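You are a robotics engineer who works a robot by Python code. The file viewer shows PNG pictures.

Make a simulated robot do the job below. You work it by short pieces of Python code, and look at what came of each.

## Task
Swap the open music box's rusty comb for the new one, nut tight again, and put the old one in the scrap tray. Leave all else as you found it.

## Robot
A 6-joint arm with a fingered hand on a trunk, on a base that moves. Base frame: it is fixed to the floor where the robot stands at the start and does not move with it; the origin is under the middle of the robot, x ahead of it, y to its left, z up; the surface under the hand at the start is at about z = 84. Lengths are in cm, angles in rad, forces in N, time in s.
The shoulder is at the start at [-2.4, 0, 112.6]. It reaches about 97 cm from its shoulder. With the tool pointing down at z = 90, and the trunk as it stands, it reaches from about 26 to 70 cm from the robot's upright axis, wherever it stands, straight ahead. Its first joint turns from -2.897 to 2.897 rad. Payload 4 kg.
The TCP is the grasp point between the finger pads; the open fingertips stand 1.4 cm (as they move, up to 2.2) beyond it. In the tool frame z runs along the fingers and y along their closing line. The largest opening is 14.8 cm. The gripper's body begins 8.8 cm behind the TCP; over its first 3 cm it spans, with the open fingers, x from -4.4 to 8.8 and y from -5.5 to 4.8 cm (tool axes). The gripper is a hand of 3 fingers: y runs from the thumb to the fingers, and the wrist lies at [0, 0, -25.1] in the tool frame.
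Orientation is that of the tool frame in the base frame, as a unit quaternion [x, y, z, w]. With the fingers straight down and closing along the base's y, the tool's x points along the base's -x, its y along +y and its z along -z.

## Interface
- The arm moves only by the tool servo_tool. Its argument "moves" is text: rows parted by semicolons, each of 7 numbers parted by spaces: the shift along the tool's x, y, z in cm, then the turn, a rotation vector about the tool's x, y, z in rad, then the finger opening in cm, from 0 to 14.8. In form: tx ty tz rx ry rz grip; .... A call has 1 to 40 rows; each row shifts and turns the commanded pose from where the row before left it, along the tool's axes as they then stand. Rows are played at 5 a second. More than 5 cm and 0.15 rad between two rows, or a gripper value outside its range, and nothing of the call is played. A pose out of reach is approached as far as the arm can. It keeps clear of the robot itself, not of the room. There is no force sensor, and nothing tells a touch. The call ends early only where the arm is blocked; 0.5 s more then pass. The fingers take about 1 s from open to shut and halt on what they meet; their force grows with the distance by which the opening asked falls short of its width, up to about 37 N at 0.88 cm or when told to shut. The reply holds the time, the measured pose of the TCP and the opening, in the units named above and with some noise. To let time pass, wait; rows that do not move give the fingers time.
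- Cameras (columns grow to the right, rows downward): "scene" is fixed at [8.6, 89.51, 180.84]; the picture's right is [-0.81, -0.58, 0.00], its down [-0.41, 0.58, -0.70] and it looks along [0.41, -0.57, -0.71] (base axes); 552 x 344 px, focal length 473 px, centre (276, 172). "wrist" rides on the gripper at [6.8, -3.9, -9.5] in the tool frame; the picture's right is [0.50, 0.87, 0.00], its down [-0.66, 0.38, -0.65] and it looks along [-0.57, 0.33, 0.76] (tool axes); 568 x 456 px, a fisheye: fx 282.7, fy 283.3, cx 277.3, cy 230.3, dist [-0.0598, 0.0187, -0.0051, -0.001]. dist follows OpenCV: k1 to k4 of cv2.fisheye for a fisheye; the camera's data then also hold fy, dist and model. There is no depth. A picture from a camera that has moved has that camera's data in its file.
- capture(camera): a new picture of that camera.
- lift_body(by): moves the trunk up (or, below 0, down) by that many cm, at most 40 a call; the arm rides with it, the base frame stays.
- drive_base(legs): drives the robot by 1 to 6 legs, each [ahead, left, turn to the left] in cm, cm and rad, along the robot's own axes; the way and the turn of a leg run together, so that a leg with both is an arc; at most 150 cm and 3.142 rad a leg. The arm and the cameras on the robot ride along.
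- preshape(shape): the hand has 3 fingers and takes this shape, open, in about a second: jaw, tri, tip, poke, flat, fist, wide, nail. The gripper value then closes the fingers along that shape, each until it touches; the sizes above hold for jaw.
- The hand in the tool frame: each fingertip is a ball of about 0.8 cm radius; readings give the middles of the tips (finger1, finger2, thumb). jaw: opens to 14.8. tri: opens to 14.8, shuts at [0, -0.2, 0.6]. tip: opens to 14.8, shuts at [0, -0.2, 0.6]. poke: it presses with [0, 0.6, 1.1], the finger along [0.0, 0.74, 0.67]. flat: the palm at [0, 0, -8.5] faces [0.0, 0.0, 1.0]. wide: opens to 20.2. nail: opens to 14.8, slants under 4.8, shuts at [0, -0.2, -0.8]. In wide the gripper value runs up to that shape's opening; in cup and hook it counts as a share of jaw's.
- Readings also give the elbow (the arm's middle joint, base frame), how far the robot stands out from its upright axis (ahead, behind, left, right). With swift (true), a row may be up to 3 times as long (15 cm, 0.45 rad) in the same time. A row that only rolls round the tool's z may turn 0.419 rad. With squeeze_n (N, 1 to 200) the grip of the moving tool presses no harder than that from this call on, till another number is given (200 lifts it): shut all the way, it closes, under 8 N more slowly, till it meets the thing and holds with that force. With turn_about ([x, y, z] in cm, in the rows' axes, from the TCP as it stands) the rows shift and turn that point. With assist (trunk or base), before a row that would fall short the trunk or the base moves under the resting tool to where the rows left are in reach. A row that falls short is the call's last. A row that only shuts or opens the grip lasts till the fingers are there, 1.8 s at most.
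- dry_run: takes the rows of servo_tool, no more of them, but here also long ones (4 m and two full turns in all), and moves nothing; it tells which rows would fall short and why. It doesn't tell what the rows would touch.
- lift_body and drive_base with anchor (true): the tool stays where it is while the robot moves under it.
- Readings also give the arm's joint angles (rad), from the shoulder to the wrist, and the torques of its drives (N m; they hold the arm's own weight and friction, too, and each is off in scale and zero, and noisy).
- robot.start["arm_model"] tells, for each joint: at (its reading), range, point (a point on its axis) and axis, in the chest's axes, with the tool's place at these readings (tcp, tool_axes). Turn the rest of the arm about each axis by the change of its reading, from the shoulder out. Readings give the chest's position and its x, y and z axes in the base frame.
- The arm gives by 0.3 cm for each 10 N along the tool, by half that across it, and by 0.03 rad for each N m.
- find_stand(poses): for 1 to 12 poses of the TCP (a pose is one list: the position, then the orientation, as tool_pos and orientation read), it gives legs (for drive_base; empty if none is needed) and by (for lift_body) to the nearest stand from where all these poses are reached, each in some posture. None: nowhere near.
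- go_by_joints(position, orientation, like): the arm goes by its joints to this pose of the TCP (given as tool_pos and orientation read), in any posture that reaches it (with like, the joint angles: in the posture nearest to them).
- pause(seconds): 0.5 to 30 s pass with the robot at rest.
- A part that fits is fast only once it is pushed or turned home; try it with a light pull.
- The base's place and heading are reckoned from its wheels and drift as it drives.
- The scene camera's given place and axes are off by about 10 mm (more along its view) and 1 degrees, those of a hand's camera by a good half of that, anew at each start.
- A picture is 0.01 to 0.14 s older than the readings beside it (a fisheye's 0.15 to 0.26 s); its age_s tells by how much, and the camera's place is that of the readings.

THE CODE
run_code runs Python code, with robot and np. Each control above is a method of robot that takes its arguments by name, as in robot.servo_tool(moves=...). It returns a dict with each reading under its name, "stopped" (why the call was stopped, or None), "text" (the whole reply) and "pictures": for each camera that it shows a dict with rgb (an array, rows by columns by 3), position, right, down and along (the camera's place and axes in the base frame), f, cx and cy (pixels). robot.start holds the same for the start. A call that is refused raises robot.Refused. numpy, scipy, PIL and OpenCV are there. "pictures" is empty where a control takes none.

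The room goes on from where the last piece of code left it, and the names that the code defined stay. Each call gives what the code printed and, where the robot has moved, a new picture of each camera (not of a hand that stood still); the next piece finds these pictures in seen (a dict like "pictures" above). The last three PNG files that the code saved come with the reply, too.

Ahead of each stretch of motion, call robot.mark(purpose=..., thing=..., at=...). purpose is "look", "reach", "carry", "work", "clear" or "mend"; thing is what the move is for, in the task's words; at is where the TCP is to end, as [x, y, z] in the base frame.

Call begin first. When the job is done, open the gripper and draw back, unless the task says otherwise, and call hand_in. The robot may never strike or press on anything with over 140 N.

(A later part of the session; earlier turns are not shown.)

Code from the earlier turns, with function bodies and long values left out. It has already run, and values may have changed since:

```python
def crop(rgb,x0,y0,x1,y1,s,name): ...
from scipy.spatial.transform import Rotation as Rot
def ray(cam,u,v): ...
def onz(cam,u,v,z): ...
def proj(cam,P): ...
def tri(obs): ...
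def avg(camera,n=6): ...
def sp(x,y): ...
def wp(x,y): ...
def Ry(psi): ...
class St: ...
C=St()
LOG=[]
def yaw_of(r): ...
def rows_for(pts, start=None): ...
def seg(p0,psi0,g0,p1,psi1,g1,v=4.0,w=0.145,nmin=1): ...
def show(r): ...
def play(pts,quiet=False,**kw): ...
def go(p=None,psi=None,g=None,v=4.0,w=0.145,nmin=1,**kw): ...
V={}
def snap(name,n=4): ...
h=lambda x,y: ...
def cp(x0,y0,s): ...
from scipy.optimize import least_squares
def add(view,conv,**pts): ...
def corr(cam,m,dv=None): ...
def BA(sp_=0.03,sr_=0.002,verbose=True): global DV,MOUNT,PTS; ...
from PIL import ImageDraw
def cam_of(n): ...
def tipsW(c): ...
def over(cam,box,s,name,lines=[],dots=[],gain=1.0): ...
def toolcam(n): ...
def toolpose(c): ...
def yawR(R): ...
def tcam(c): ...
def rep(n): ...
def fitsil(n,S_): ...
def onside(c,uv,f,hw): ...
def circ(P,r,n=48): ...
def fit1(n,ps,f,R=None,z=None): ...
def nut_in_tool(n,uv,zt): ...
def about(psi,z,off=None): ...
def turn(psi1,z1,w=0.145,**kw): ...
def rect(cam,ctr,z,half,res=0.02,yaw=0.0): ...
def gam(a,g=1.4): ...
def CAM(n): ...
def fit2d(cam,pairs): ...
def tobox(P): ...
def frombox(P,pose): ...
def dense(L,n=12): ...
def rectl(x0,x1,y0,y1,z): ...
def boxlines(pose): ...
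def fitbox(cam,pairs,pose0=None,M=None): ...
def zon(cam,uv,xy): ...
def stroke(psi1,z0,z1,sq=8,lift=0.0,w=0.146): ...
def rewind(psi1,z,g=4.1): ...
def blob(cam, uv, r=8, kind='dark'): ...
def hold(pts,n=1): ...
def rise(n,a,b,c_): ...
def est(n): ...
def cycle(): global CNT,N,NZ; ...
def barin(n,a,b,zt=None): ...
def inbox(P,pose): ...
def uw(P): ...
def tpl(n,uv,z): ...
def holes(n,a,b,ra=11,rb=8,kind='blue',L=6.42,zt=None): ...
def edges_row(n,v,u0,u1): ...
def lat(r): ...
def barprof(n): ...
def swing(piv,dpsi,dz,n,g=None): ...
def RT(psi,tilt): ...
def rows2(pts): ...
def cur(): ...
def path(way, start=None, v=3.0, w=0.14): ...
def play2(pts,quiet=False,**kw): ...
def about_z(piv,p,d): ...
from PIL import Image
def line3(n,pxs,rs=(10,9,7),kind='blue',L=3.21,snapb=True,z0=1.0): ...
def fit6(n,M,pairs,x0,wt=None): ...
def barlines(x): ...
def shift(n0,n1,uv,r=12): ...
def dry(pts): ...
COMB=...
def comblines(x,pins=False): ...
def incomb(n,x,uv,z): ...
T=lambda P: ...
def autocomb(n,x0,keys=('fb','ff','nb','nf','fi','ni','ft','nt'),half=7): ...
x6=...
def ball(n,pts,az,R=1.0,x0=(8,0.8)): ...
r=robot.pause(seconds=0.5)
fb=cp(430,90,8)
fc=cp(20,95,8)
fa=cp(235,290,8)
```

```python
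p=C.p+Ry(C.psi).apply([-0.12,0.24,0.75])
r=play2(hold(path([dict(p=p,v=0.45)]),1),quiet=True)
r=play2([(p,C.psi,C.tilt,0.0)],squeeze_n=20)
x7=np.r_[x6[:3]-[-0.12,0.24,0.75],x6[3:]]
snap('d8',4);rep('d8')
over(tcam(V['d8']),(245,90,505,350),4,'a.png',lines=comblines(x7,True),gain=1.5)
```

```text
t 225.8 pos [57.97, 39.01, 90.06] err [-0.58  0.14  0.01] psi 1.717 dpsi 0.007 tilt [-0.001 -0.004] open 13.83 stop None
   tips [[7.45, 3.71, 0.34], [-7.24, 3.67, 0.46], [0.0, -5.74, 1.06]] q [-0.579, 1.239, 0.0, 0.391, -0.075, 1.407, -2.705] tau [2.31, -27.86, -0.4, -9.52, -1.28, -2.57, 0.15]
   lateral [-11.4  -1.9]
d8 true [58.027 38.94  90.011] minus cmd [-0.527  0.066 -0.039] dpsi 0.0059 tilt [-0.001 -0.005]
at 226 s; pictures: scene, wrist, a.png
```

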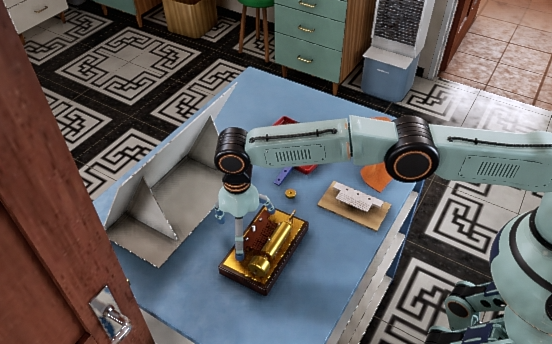

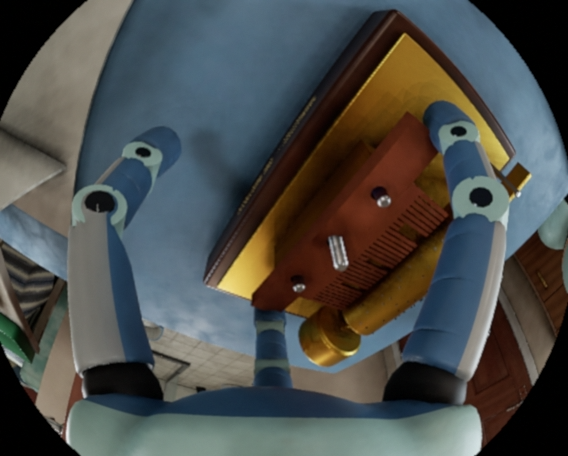

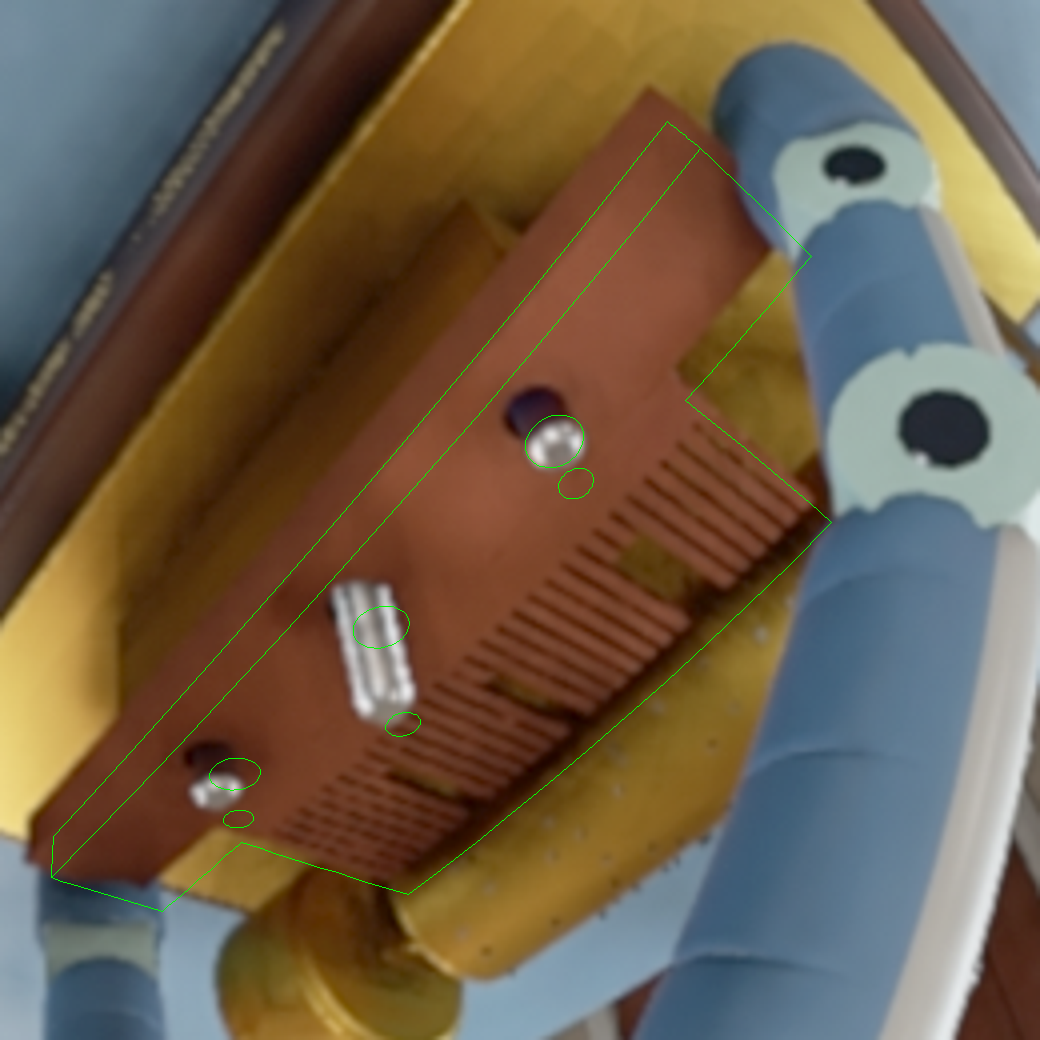

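```python
robot.mark(purpose='work',thing='rusty comb, ease the side load on its pins',at=(C.p+Ry(C.psi).apply([0,0.7,0])).round(2).tolist())
p=C.p+Ry(C.psi).apply([0,0.7,0])
r=play2(hold(path([dict(p=p,v=0.35)]),2),squeeze_n=12)
snap('d9',4);rep('d9')
over(tcam(V['d9']),(225,80,505,350),4,'a.png',gain=1.5)
```

```text
t 227.4 pos [57.57, 38.86, 90.15] err [-0.29  0.09  0.1 ] psi 1.717 dpsi 0.004 tilt [ 0.    -0.003] open 14.04 stop None
   tips [[7.45, 3.48, 0.36], [-7.29, 3.43, 0.64], [0.08, -6.7, 0.92]] q [-0.581, 1.175, 0.0, 0.52, -0.077, 1.339, -2.697] tau [-0.7, -24.53, -0.19, -5.41, -0.21, 0.15, -0.04]
   lateral [0.1 0.3]
d9 true [57.568 38.741 90.114] minus cmd [-0.294 -0.031  0.064] dpsi 0.0046 tilt [ 0.002 -0.004]
at 228 s; pictures: scene, wrist, a.png
```

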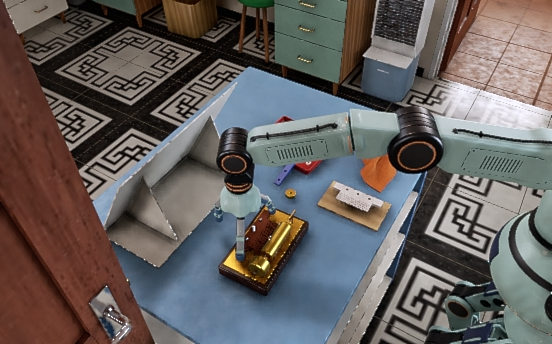

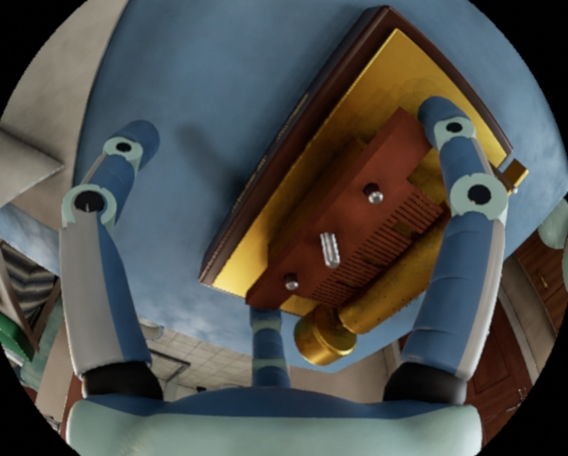

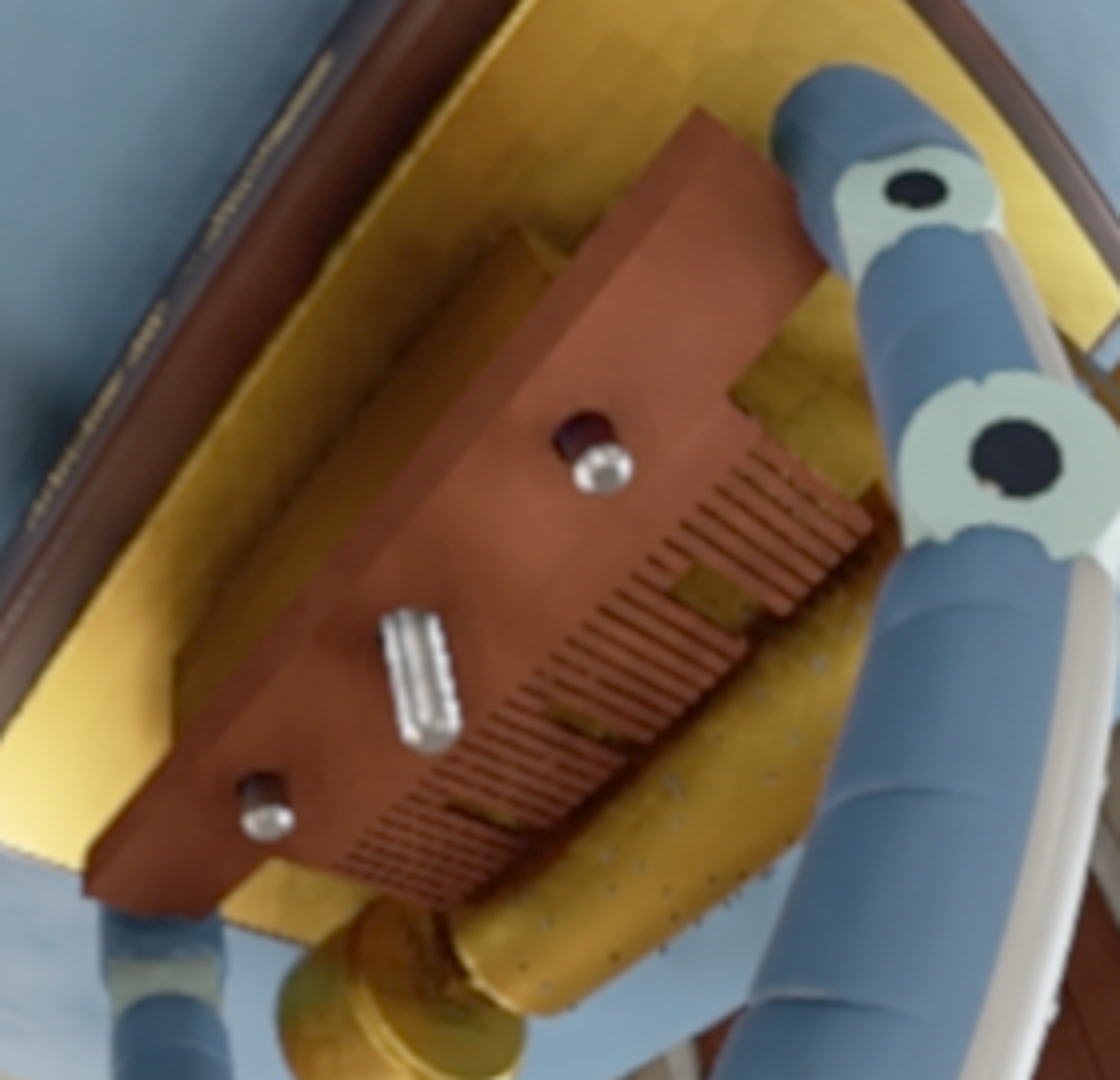

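```python
f=cp(225,80,4)
x9=fit6('d9',COMB,{'fb':f(720,130),'fbb':f(700,107),'nb':f(84,893),'nf':f(212,925),'fi':f(730,393),'ni':f(270,856),'ft':f(873,520),'nt':f(440,912)},[0,3.1,0.3,0,0,0])
robot.mark(purpose='carry',thing='rusty comb, off its pins and stud',at=(C.p+[0,0,3.1]).round(2).tolist())
p=C.p+[0,0,1.1]
r=play2(hold(path([dict(p=p,v=0.28)]),2))
snap('d10',4);rep('d10')
over(tcam(V['d10']),(225,80,505,350),4,'a.png',lines=comblines(x9),gain=1.5)
```

```text
d9 pos [0.081 2.86  0.36 ] rot [ 0.011 -0.016  0.012] 
  sd [0.01  0.024 0.038 0.006 0.005 0.003] 
  res [ 1.9  0.3 -1.   0.2  0.1 -0.2 -3.4  0.7 -2.4 -0.4  1.6 -0.4  0.7  0.3
  2.5 -0.4]
t 229.0 pos [57.65, 38.9, 91.12] err [-0.21  0.13 -0.03] psi 1.717 dpsi 0.003 tilt [ 0.006 -0.002] open 14.18 stop None
   tips [[7.53, 3.63, 0.44], [-7.17, 3.39, 0.63], [0.07, -6.77, 0.91]] q [-0.583, 1.162, 0.0, 0.52, -0.079, 1.346, -2.695] tau [-0.92, -28.87, -0.21, -8.29, -0.31, -0.19, 0.07]
   lateral [-1.2 -0.1]
d10 true [57.602 38.884 90.963] minus cmd [-0.26   0.112 -0.187] dpsi 0.0045 tilt [ 0.006 -0.001]
at 229 s; pictures: scene, wrist, a.png
```

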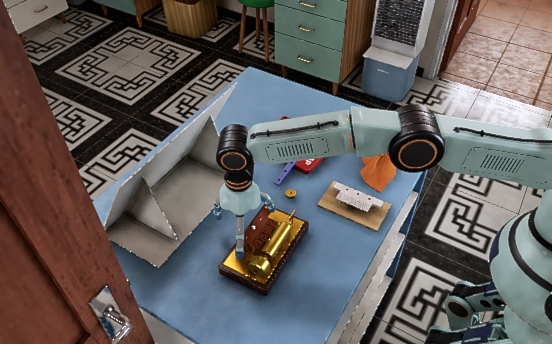

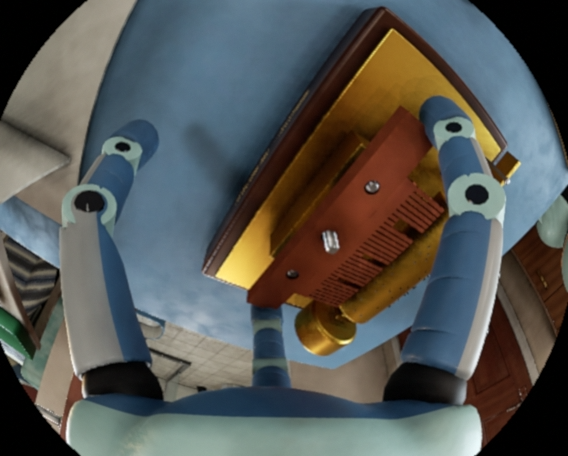

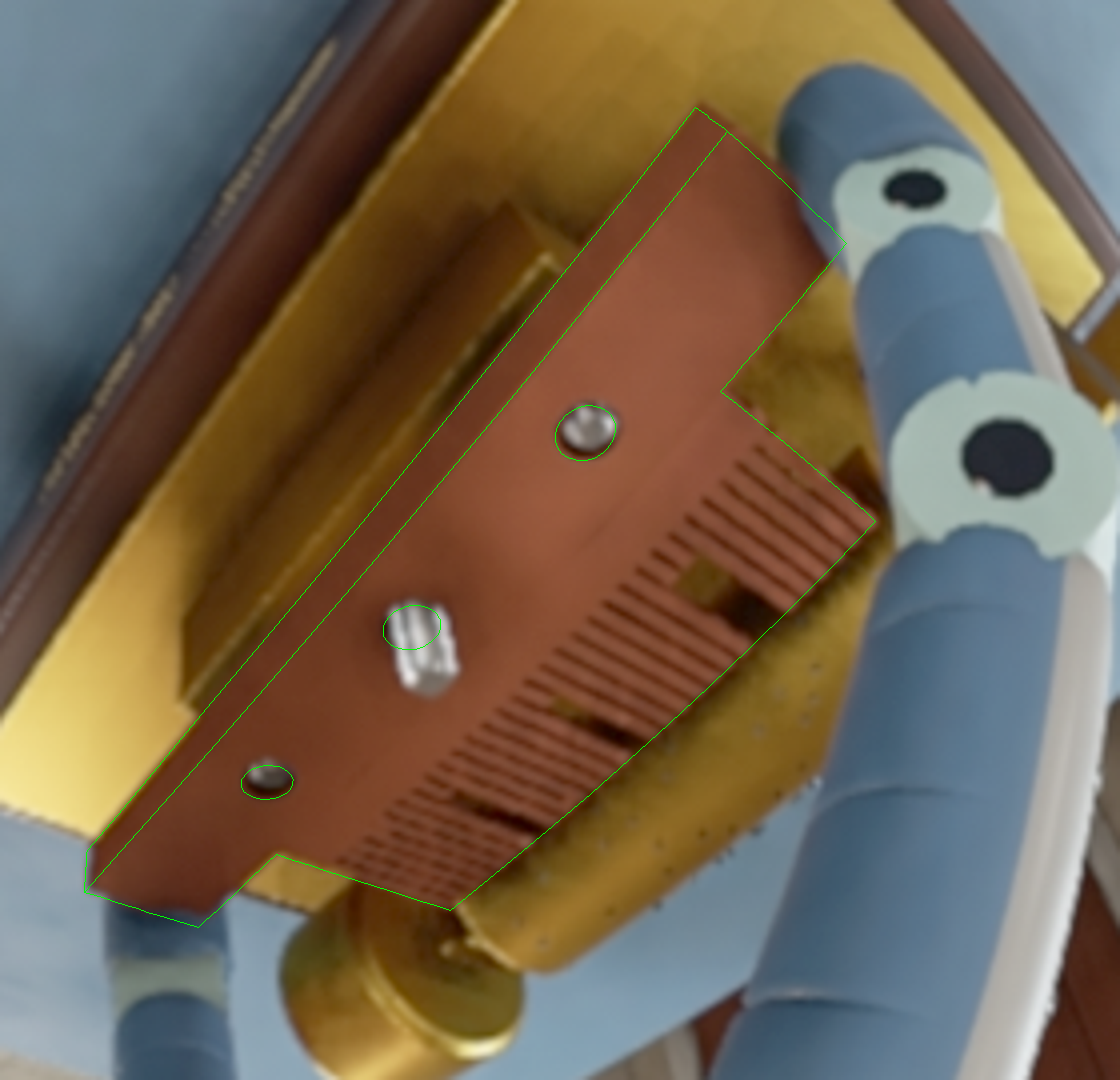

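```python
p=C.p+Ry(C.psi).apply([0,0.06,-2.3])
r=play2(hold(path([dict(p=C.p+Ry(C.psi).apply([0,0.06,-0.4]),v=0.4),dict(p=p,v=0.4)]),2))
snap('d11',4);rep('d11')
over(tcam(V['d11']),(215,50,505,350),4,'a.png',lines=comblines(x9),gain=1.5)
```

```text
t 233.2 pos [57.54, 38.85, 93.35] err [-0.26  0.09 -0.1 ] psi 1.717 dpsi 0.003 tilt [ 0.006 -0.002] open 14.18 stop None
   tips [[7.53, 3.63, 0.44], [-7.17, 3.39, 0.63], [0.07, -6.77, 0.91]] q [-0.586, 1.133, 0.0, 0.515, -0.079, 1.381, -2.697] tau [-0.89, -28.29, 0.0, -7.64, -0.18, 0.15, 0.07]
   lateral [0.2 0.2]
d11 true [57.711 38.691 93.308] minus cmd [-0.091 -0.072 -0.142] dpsi 0.0053 tilt [ 0.006 -0.002]
at 234 s; pictures: scene, wrist, a.png
```

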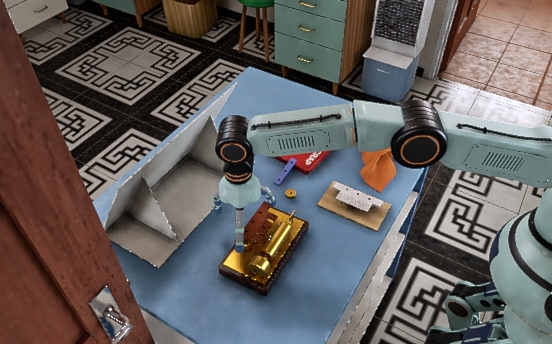

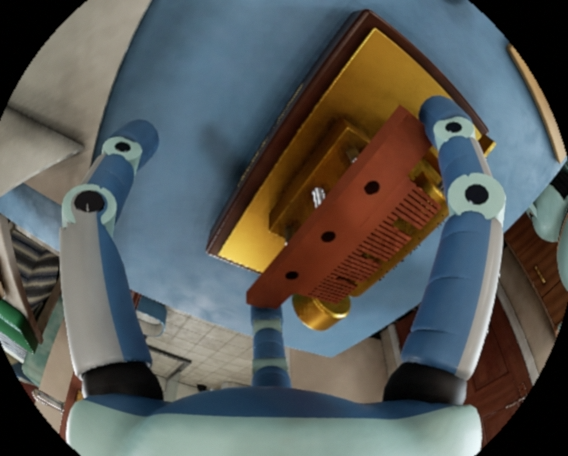

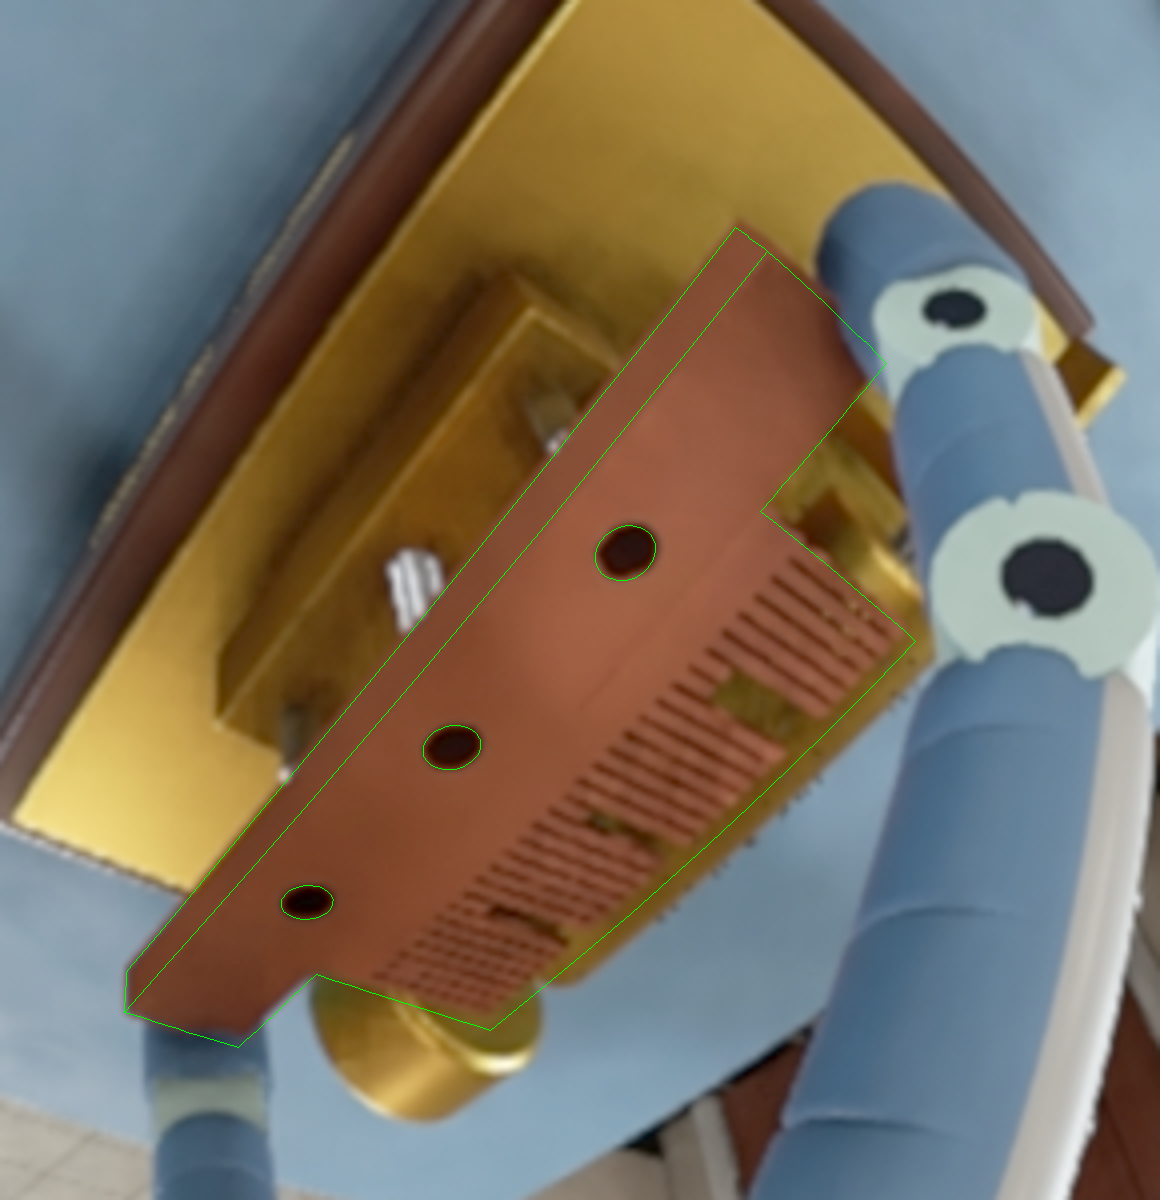

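```python
C.p=np.array([57.6,38.78,93.33]);C.psi+=0.004
robot.mark(purpose='carry',thing='rusty comb, into the scrap tray',at=[68.7,-0.8,85.85])
p0=C.p.copy()
way=[dict(p=p0+[0.1,-0.2,0.6],v=0.7),dict(p=[58.2,37.4,94.6],psi=1.69,v=1.4),dict(p=[60.5,28,94.8],psi=1.38,v=2.5,w=0.1),dict(p=[64,14,93.5],psi=0.88,v=2.9,w=0.11),
     dict(p=[67.6,3,90.6],psi=0.48,v=2.6,w=0.1),dict(p=[68.5,0.0,89.2],psi=0.38,v=1.8),dict(p=[68.7,-0.8,88.2],psi=0.35,v=0.8)]
pts=hold(path(way),2);dry(pts)
r=play2(pts)
snap('d12',4);rep('d12')
Image.fromarray(gam(V['d12']['rgb'],1.3)).resize((1136,912),Image.BICUBIC).save('a.png')
s=avg('scene',8);S_empty=s
crop(gam(s['rgb']),210,190,320,300,9,'b.png')
```

```text
every row is in reach
fingertips at the last pose, as now bent (base frame): [[60.3, 0.0, 87.9], [74.3, 4.9, 87.8], [71.0, -7.2, 87.4]]
t 238.5 pos [68.8, -0.81, 88.27] err [ 0.1  -0.01  0.07] psi 0.350 dpsi 0.002 tilt [ 0.011 -0.002] open 14.15 stop None
   tips [[7.53, 3.63, 0.44], [-7.17, 3.39, 0.63], [0.07, -6.77, 0.91]] q [0.01, 1.138, 0.0, 0.609, 0.0, 1.255, -1.932] tau [1.27, -28.19, 0.03, -7.65, -0.14, 0.2, 0.08]
   lateral [ 0.5 -0.1]
d12 true [68.81  -0.743 88.196] minus cmd [ 0.11   0.057 -0.004] dpsi 0.0009 tilt [ 0.007 -0.002]
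at 240 s; pictures: scene, wrist, a.png, b.png
```

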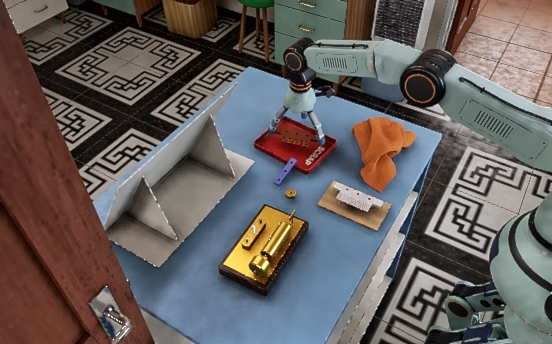

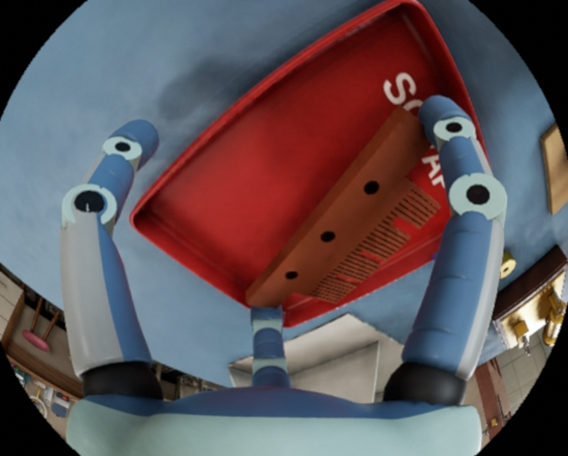

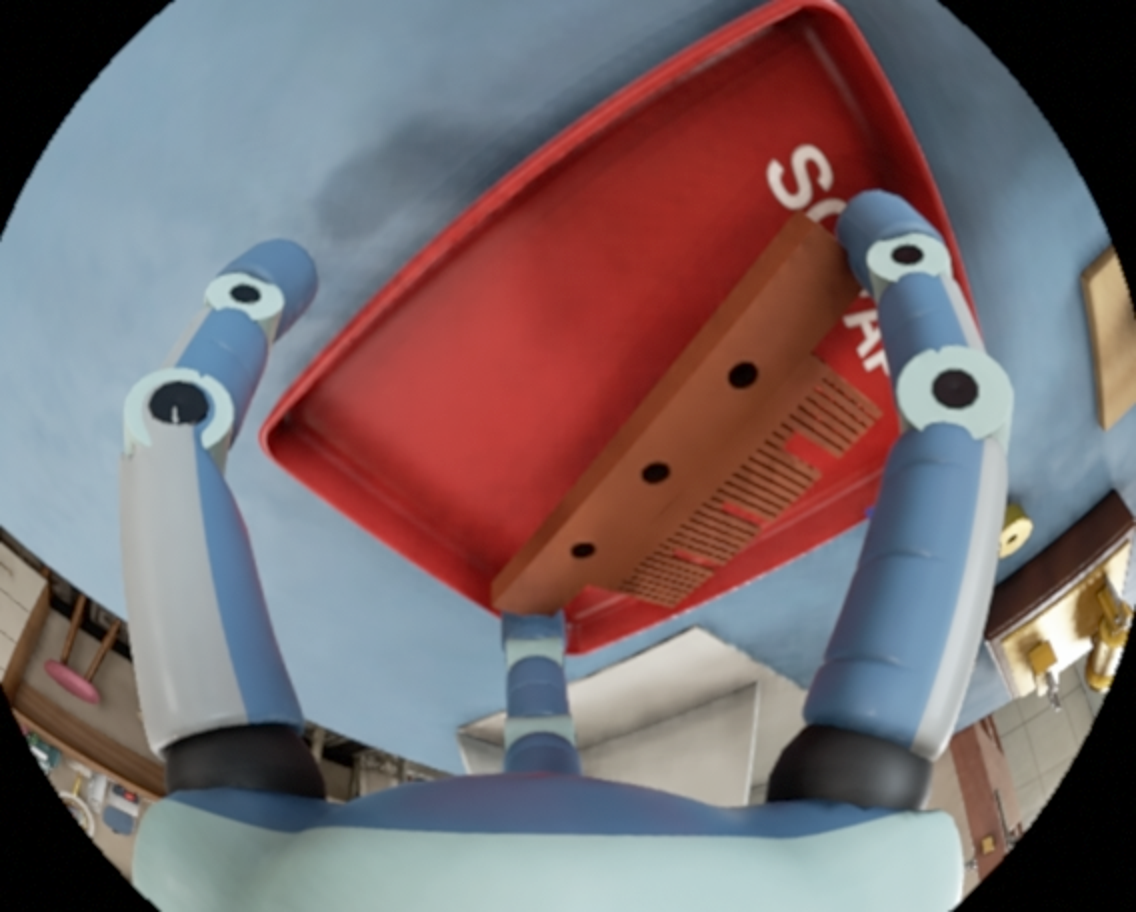

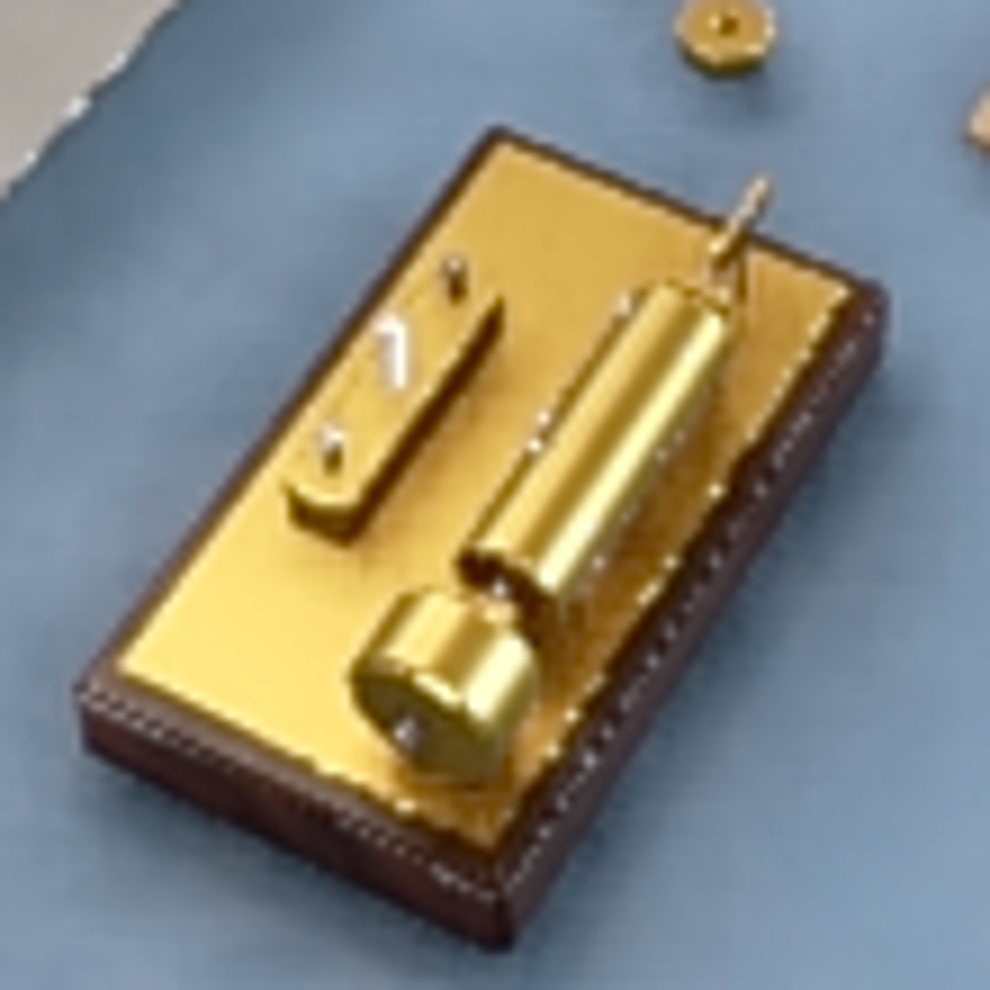

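```python
c=CAM('d12')
print([onz(c,u/2,v/2,85.55).round(1) for u,v in [(262,437),(380,538),(490,612),(575,655),(700,590),(500,182),(880,70),(945,220)]])
p=np.array([68.6,-0.8,85.8])
r=play2(hold(path([dict(p=p+[0,0,0.6],v=0.9),dict(p=p,v=0.3)]),1))
robot.mark(purpose='clear',thing='rusty comb',at=[67.5,-0.3,90.5])
r=play2([(p,C.psi,C.tilt,16.5)],quiet=True)
r=play2(hold(path([dict(p=p+[0,0,1.0],v=1.0),dict(p=[68.3,-0.6,89.5],v=1.5)]),0))
snap('d13',2)
```

```text
[array([76.9, -4.9, 85.6]), array([77.4,  0.5, 85.6]), array([77.5,  6. , 85.6]), array([77.1, 10.8, 85.6]), array([70.5, 10. , 85.6]), array([66.5, -5.2, 85.6]), array([57.6, -2.7, 85.6]), array([57.6,  1.7, 85.6])]
t 243.2 pos [68.73, -0.84, 85.92] err [ 0.13 -0.04  0.12] psi 0.350 dpsi 0.002 tilt [ 0.009 -0.003] open 14.15 stop None
   tips [[7.51, 3.57, 0.42], [-7.17, 3.39, 0.63], [0.07, -6.77, 0.91]] q [0.01, 1.169, 0.0, 0.613, -0.002, 1.22, -1.932] tau [0.76, -28.15, -0.17, -7.94, -0.15, 0.23, 0.04]
   lateral [ 0.6 -0.1]
t 245.5 pos [68.17, -0.63, 89.8] err [-0.13 -0.03  0.3 ] psi 0.350 dpsi 0.002 tilt [ 0.008 -0.001] open 16.58 stop None
   tips [[7.88, 4.51, 0.16], [-7.88, 4.45, 0.1], [0.01, -9.04, 0.1]] q [0.009, 1.091, 0.0, 0.663, 0.002, 1.248, -1.932] tau [0.54, -25.8, -0.35, -7.47, -0.2, 0.27, 0.02]
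   lateral [0.8 0.1]
at 245 s; pictures: scene, wrist
```

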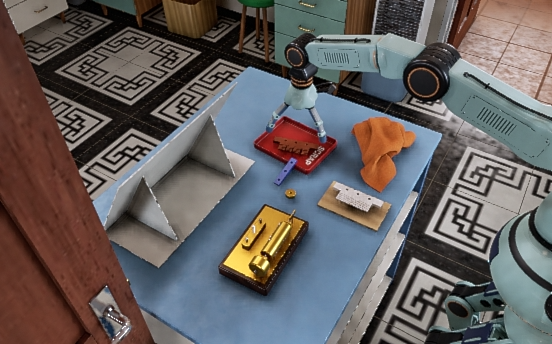

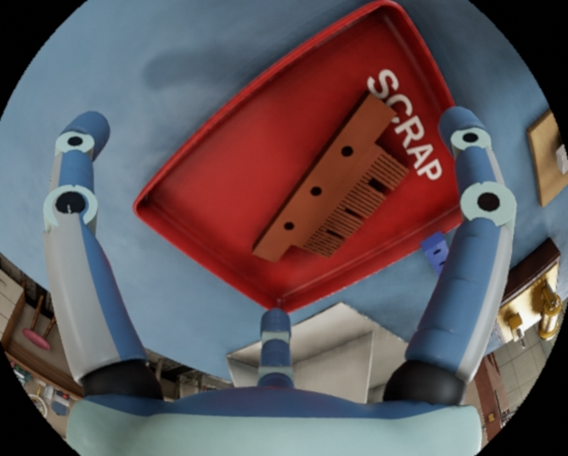

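```python
S_=S_empty
rows=[]
for cam in (CAM('w0'),CAM('w1'),S_):
    a=rect(cam,(42,1),84.3,(12,14),res=0.05)
    im=Image.fromarray(gam(a,1.2));d=ImageDraw.Draw(im)
    for P in [(43,-2.4),(42.7,0)]:
        u,v=(P[0]-30)/0.05,(15-P[1])/0.05;d.ellipse([u-20,v-20,u+20,v+20],outline=(0,255,0))
    rows.append(np.array(im))
Image.fromarray(np.hstack(rows)).save('a.png')
```

```text
at 245 s; pictures: a.png
```

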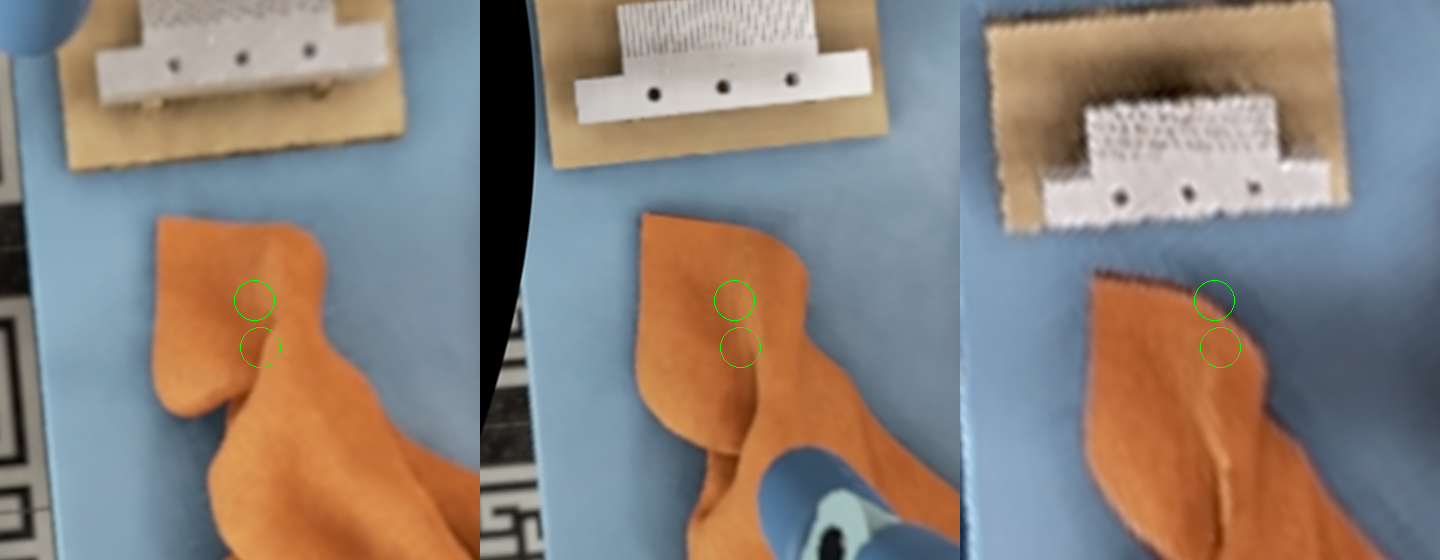

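```python
NC=np.array([41.64,10.59,86.3]);NY=0.106
psi=NY-np.pi
tgt=NC-Ry(psi).apply([0,4.9,0.2]);print(tgt)
robot.mark(purpose='reach',thing='new comb, by its two ends',at=tgt.round(2).tolist())
C.p=np.array([68.3,-0.65,89.6])
def mk(w):
    way=[dict(p=[66.5,0.5,93],psi=0.2,g=17.2,v=3,w=w),dict(p=[56,7,95.5],psi=-1.2,v=3.2,w=w),dict(p=[45,13.5,94],psi=-2.6,v=3.2,w=w),dict(p=tgt+[0.6,-0.3,5.0],psi=psi+0.08,v=2.4,w=w),dict(p=tgt+[0,0,3.3],psi=psi,v=1.0,w=w)]
    return hold(path(way),2)
try:
    pts=mk(0.3);dry(pts);r=play2(pts)
except robot.Refused as e:
    print('refused',e);r=play2(mk(0.145))
snap('e1',5);rep('e1')
Image.fromarray(gam(V['e1']['rgb'],1.0)).resize((1136,912),Image.BICUBIC).save('a.png')
```

```text
[41.122 15.462 86.5  ]
every row is in reach
fingertips at the last pose, as now bent (base frame): [[49.4, 11.9, 89.7], [33.7, 10.2, 89.7], [40.1, 24.5, 89.7]]
refused row 3 steps farther than a row can; nothing moved
t 251.4 pos [40.98, 15.49, 89.91] err [-0.14  0.03  0.11] psi -3.036 dpsi 0.004 tilt [-0.002  0.002] open 17.06 stop None
   tips [[8.05, 4.71, -0.12], [-8.23, 4.69, -0.03], [-0.04, -9.35, -0.05]] q [-0.346, 0.466, 0.0, 1.969, -0.077, 0.585, 1.871] tau [0.11, -17.57, -0.47, -4.43, -0.04, 0.07, -0.07]
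   lateral [ 0.1 -0.5]
e1 true [41.077 15.35  89.673] minus cmd [-0.045 -0.113 -0.127] dpsi 0.0014 tilt [-0.001  0.002]
at 251 s; pictures: scene, wrist, a.png
```

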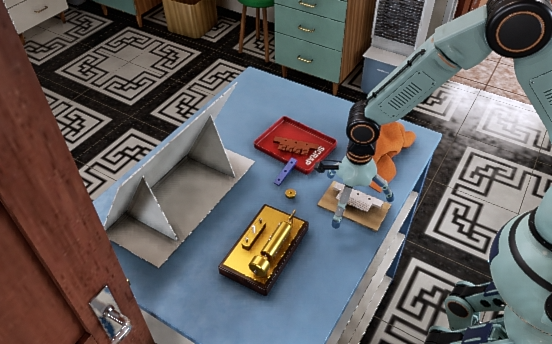

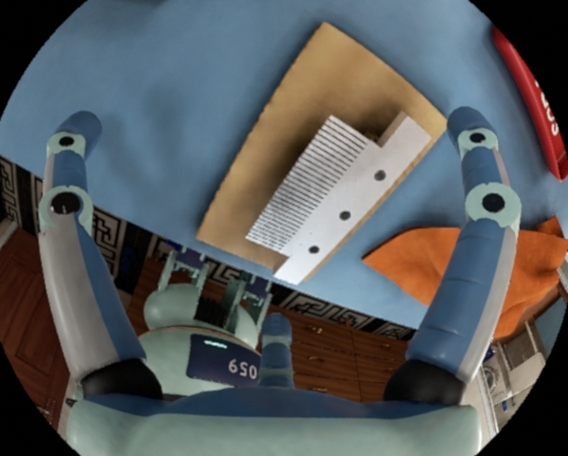

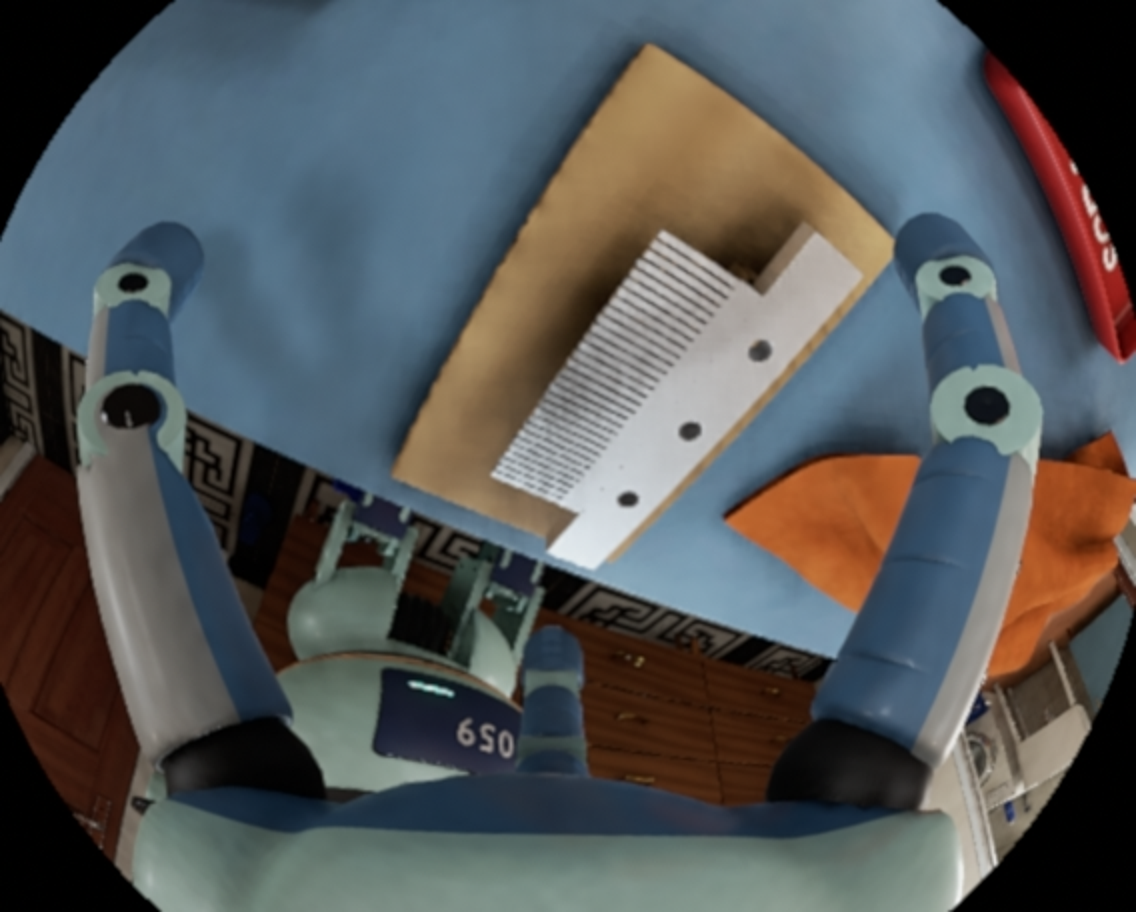

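```python
over(CAM('e1'),(238,102,440,292),6,'a.png',gain=1.0)
over(CAM('w1'),(255,5,345,155),7,'b.png',gain=0.9)
```

```text
at 251 s; pictures: a.png, b.png
```

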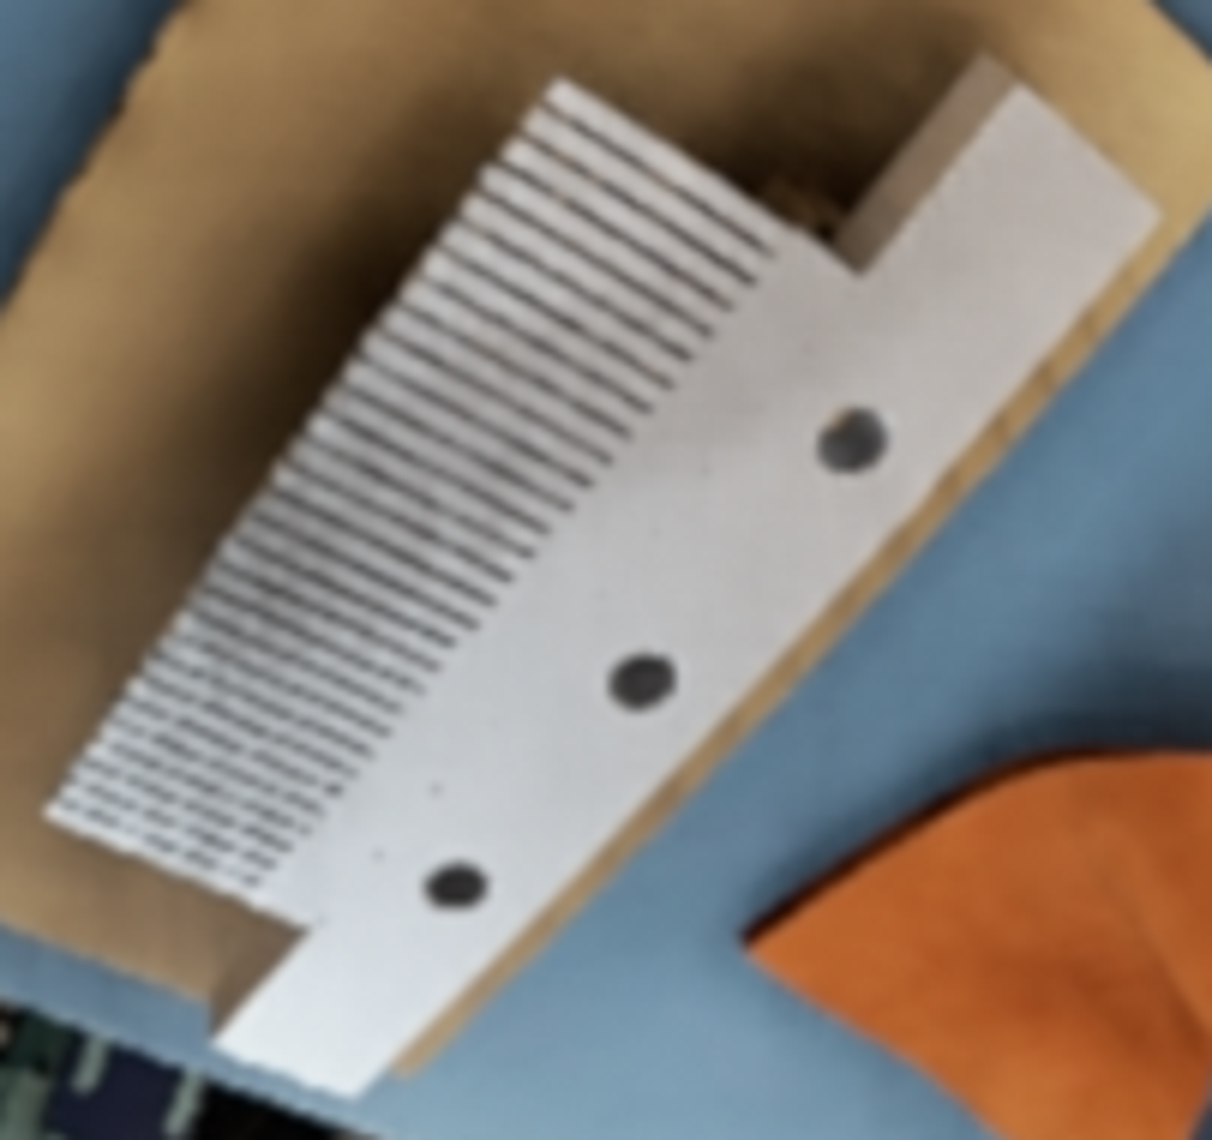

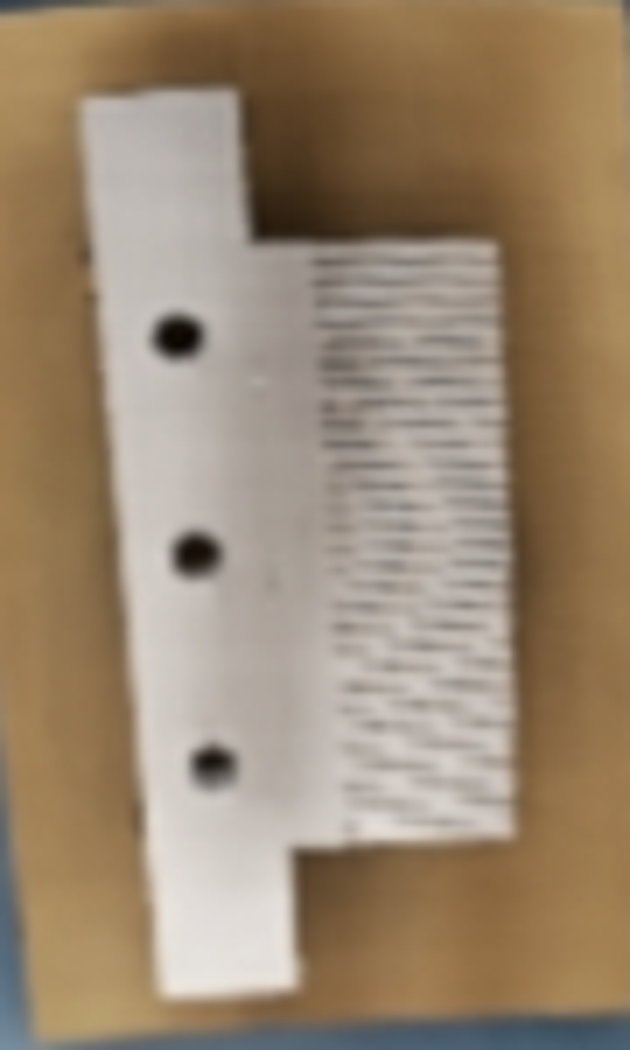

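```python
def cm(s,sg):
    L,yb,yf,Wp,yt,th=s
    M={'fb':(L,-yb,0),'ff':(L,yf,0),'nb':(-L,-yb,0),'nf':(-L,yf,0),'fi':(Wp,yf,0),'ni':(-Wp,yf,0),'ft':(Wp,yt,0),'nt':(-Wp,yt,0),
       'hf':(3.2,0,0),'hm':(0,0,0),'hn':(-3.2,0,0),'fbb':(L,-yb,th),'ffb':(L,yf,th)}
    return {k:np.array([v[0],sg*v[1],v[2]]) for k,v in M.items()}
f=cp(238,102,6)
pe1={'hf':f(853,440),'hm':f(643,682),'hn':f(457,885),'fb':f(1163,213),'ff':f(1021,82),'ffb':f(985,50),'fi':f(861,275),'ft':f(560,76),'nt':f(43,815),'ni':f(308,927),'nf':f(215,1047),'nb':f(352,1100)}
def resid(x):
    M=cm(x[6:],-1);A=np.array([M[k] for k in pe1]);return (proj(tcam(V['e1']),Rot.from_rotvec(x[3:6]).apply(A)+x[:3])-np.array(list(pe1.values()))).ravel()
s=least_squares(resid,[0,4.9,3.5,0,0,0,6.75,1,1,4.5,4.35,0.8]);print(s.x,s.fun.round(1))
print(np.sqrt(np.diag(np.linalg.inv(s.jac.T@s.jac)))*0.3)
SH=s.x[6:].copy();xe=s.x[:6].copy()
```

```text
[ 0.057  4.637  3.2   -0.013  0.004 -0.002  6.784  0.989  0.993  4.497
  4.211  0.813] [-0.1  0.2 -0.  -0.1 -0.1  0.3  0.2 -0.2 -0.2 -0.2 -0.2  0.3  0.1  0.4
  0.1 -0.5  0.2  0.2  0.8  0.2 -0.9 -0.3  0.1 -0.4]
[0.03  0.042 0.063 0.008 0.004 0.002 0.031 0.022 0.016 0.022 0.03  0.041]
at 251 s; pictures: none, as the robot has not moved
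```

```python
d=np.array([0.06,-0.26,2.95])
p=C.p+Ry(C.psi).apply(d)
r=play2(hold(path([dict(p=p+[0,0,1.6],v=1.5),dict(p=p+[0,0,0.4],v=0.7),dict(p=p,v=0.4)]),2))
snap('e2',5);rep('e2')
def lines2(x,s=None):
    L,yb,yf,Wp,yt,th=SH if s is None else s
    T=lambda P:Rot.from_rotvec(x[3:]).apply(np.array(P,float)*[1,-1,1])+x[:3]
    c=np.array([(L,-yb,0),(L,yf,0),(L,yf,th),(Wp,yf,th),(Wp,yf,0),(L,yf,0),(Wp,yf,0),(Wp,yt,0),(-Wp,yt,0),(-Wp,yf,0),(-L,yf,0),(-L,-yb,0),(L,-yb,0)])
    Ls=[T(np.vstack([np.linspace(c[i],c[i+1],12) for i in range(len(c)-1)]))]
    for h in (-3.2,0,3.2): Ls.append(T(circ(np.array([h,0,0.]),0.35)))
    return Ls
x_=np.r_[xe[:3]-d,xe[3:]]
over(tcam(V['e2']),(235,100,495,345),4,'a.png',lines=lines2(x_),gain=1.0)
```

```text
t 252.7 pos [41.21, 15.69, 86.93] err [ 0.06 -0.04  0.08] psi -3.036 dpsi 0.004 tilt [-0.002  0.002] open 17.06 stop None
   tips [[8.05, 4.71, -0.12], [-8.23, 4.69, -0.03], [-0.04, -9.35, -0.05]] q [-0.347, 0.532, 0.0, 1.963, -0.084, 0.525, 1.881] tau [0.19, -18.07, -0.17, -3.83, -0.14, 0.05, 0.04]
   lateral [-0.1 -0.2]
e2 true [41.281 15.582 86.935] minus cmd [ 0.127 -0.145  0.085] dpsi 0.0031 tilt [-0.002  0.002]
at 253 s; pictures: scene, wrist, a.png
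```

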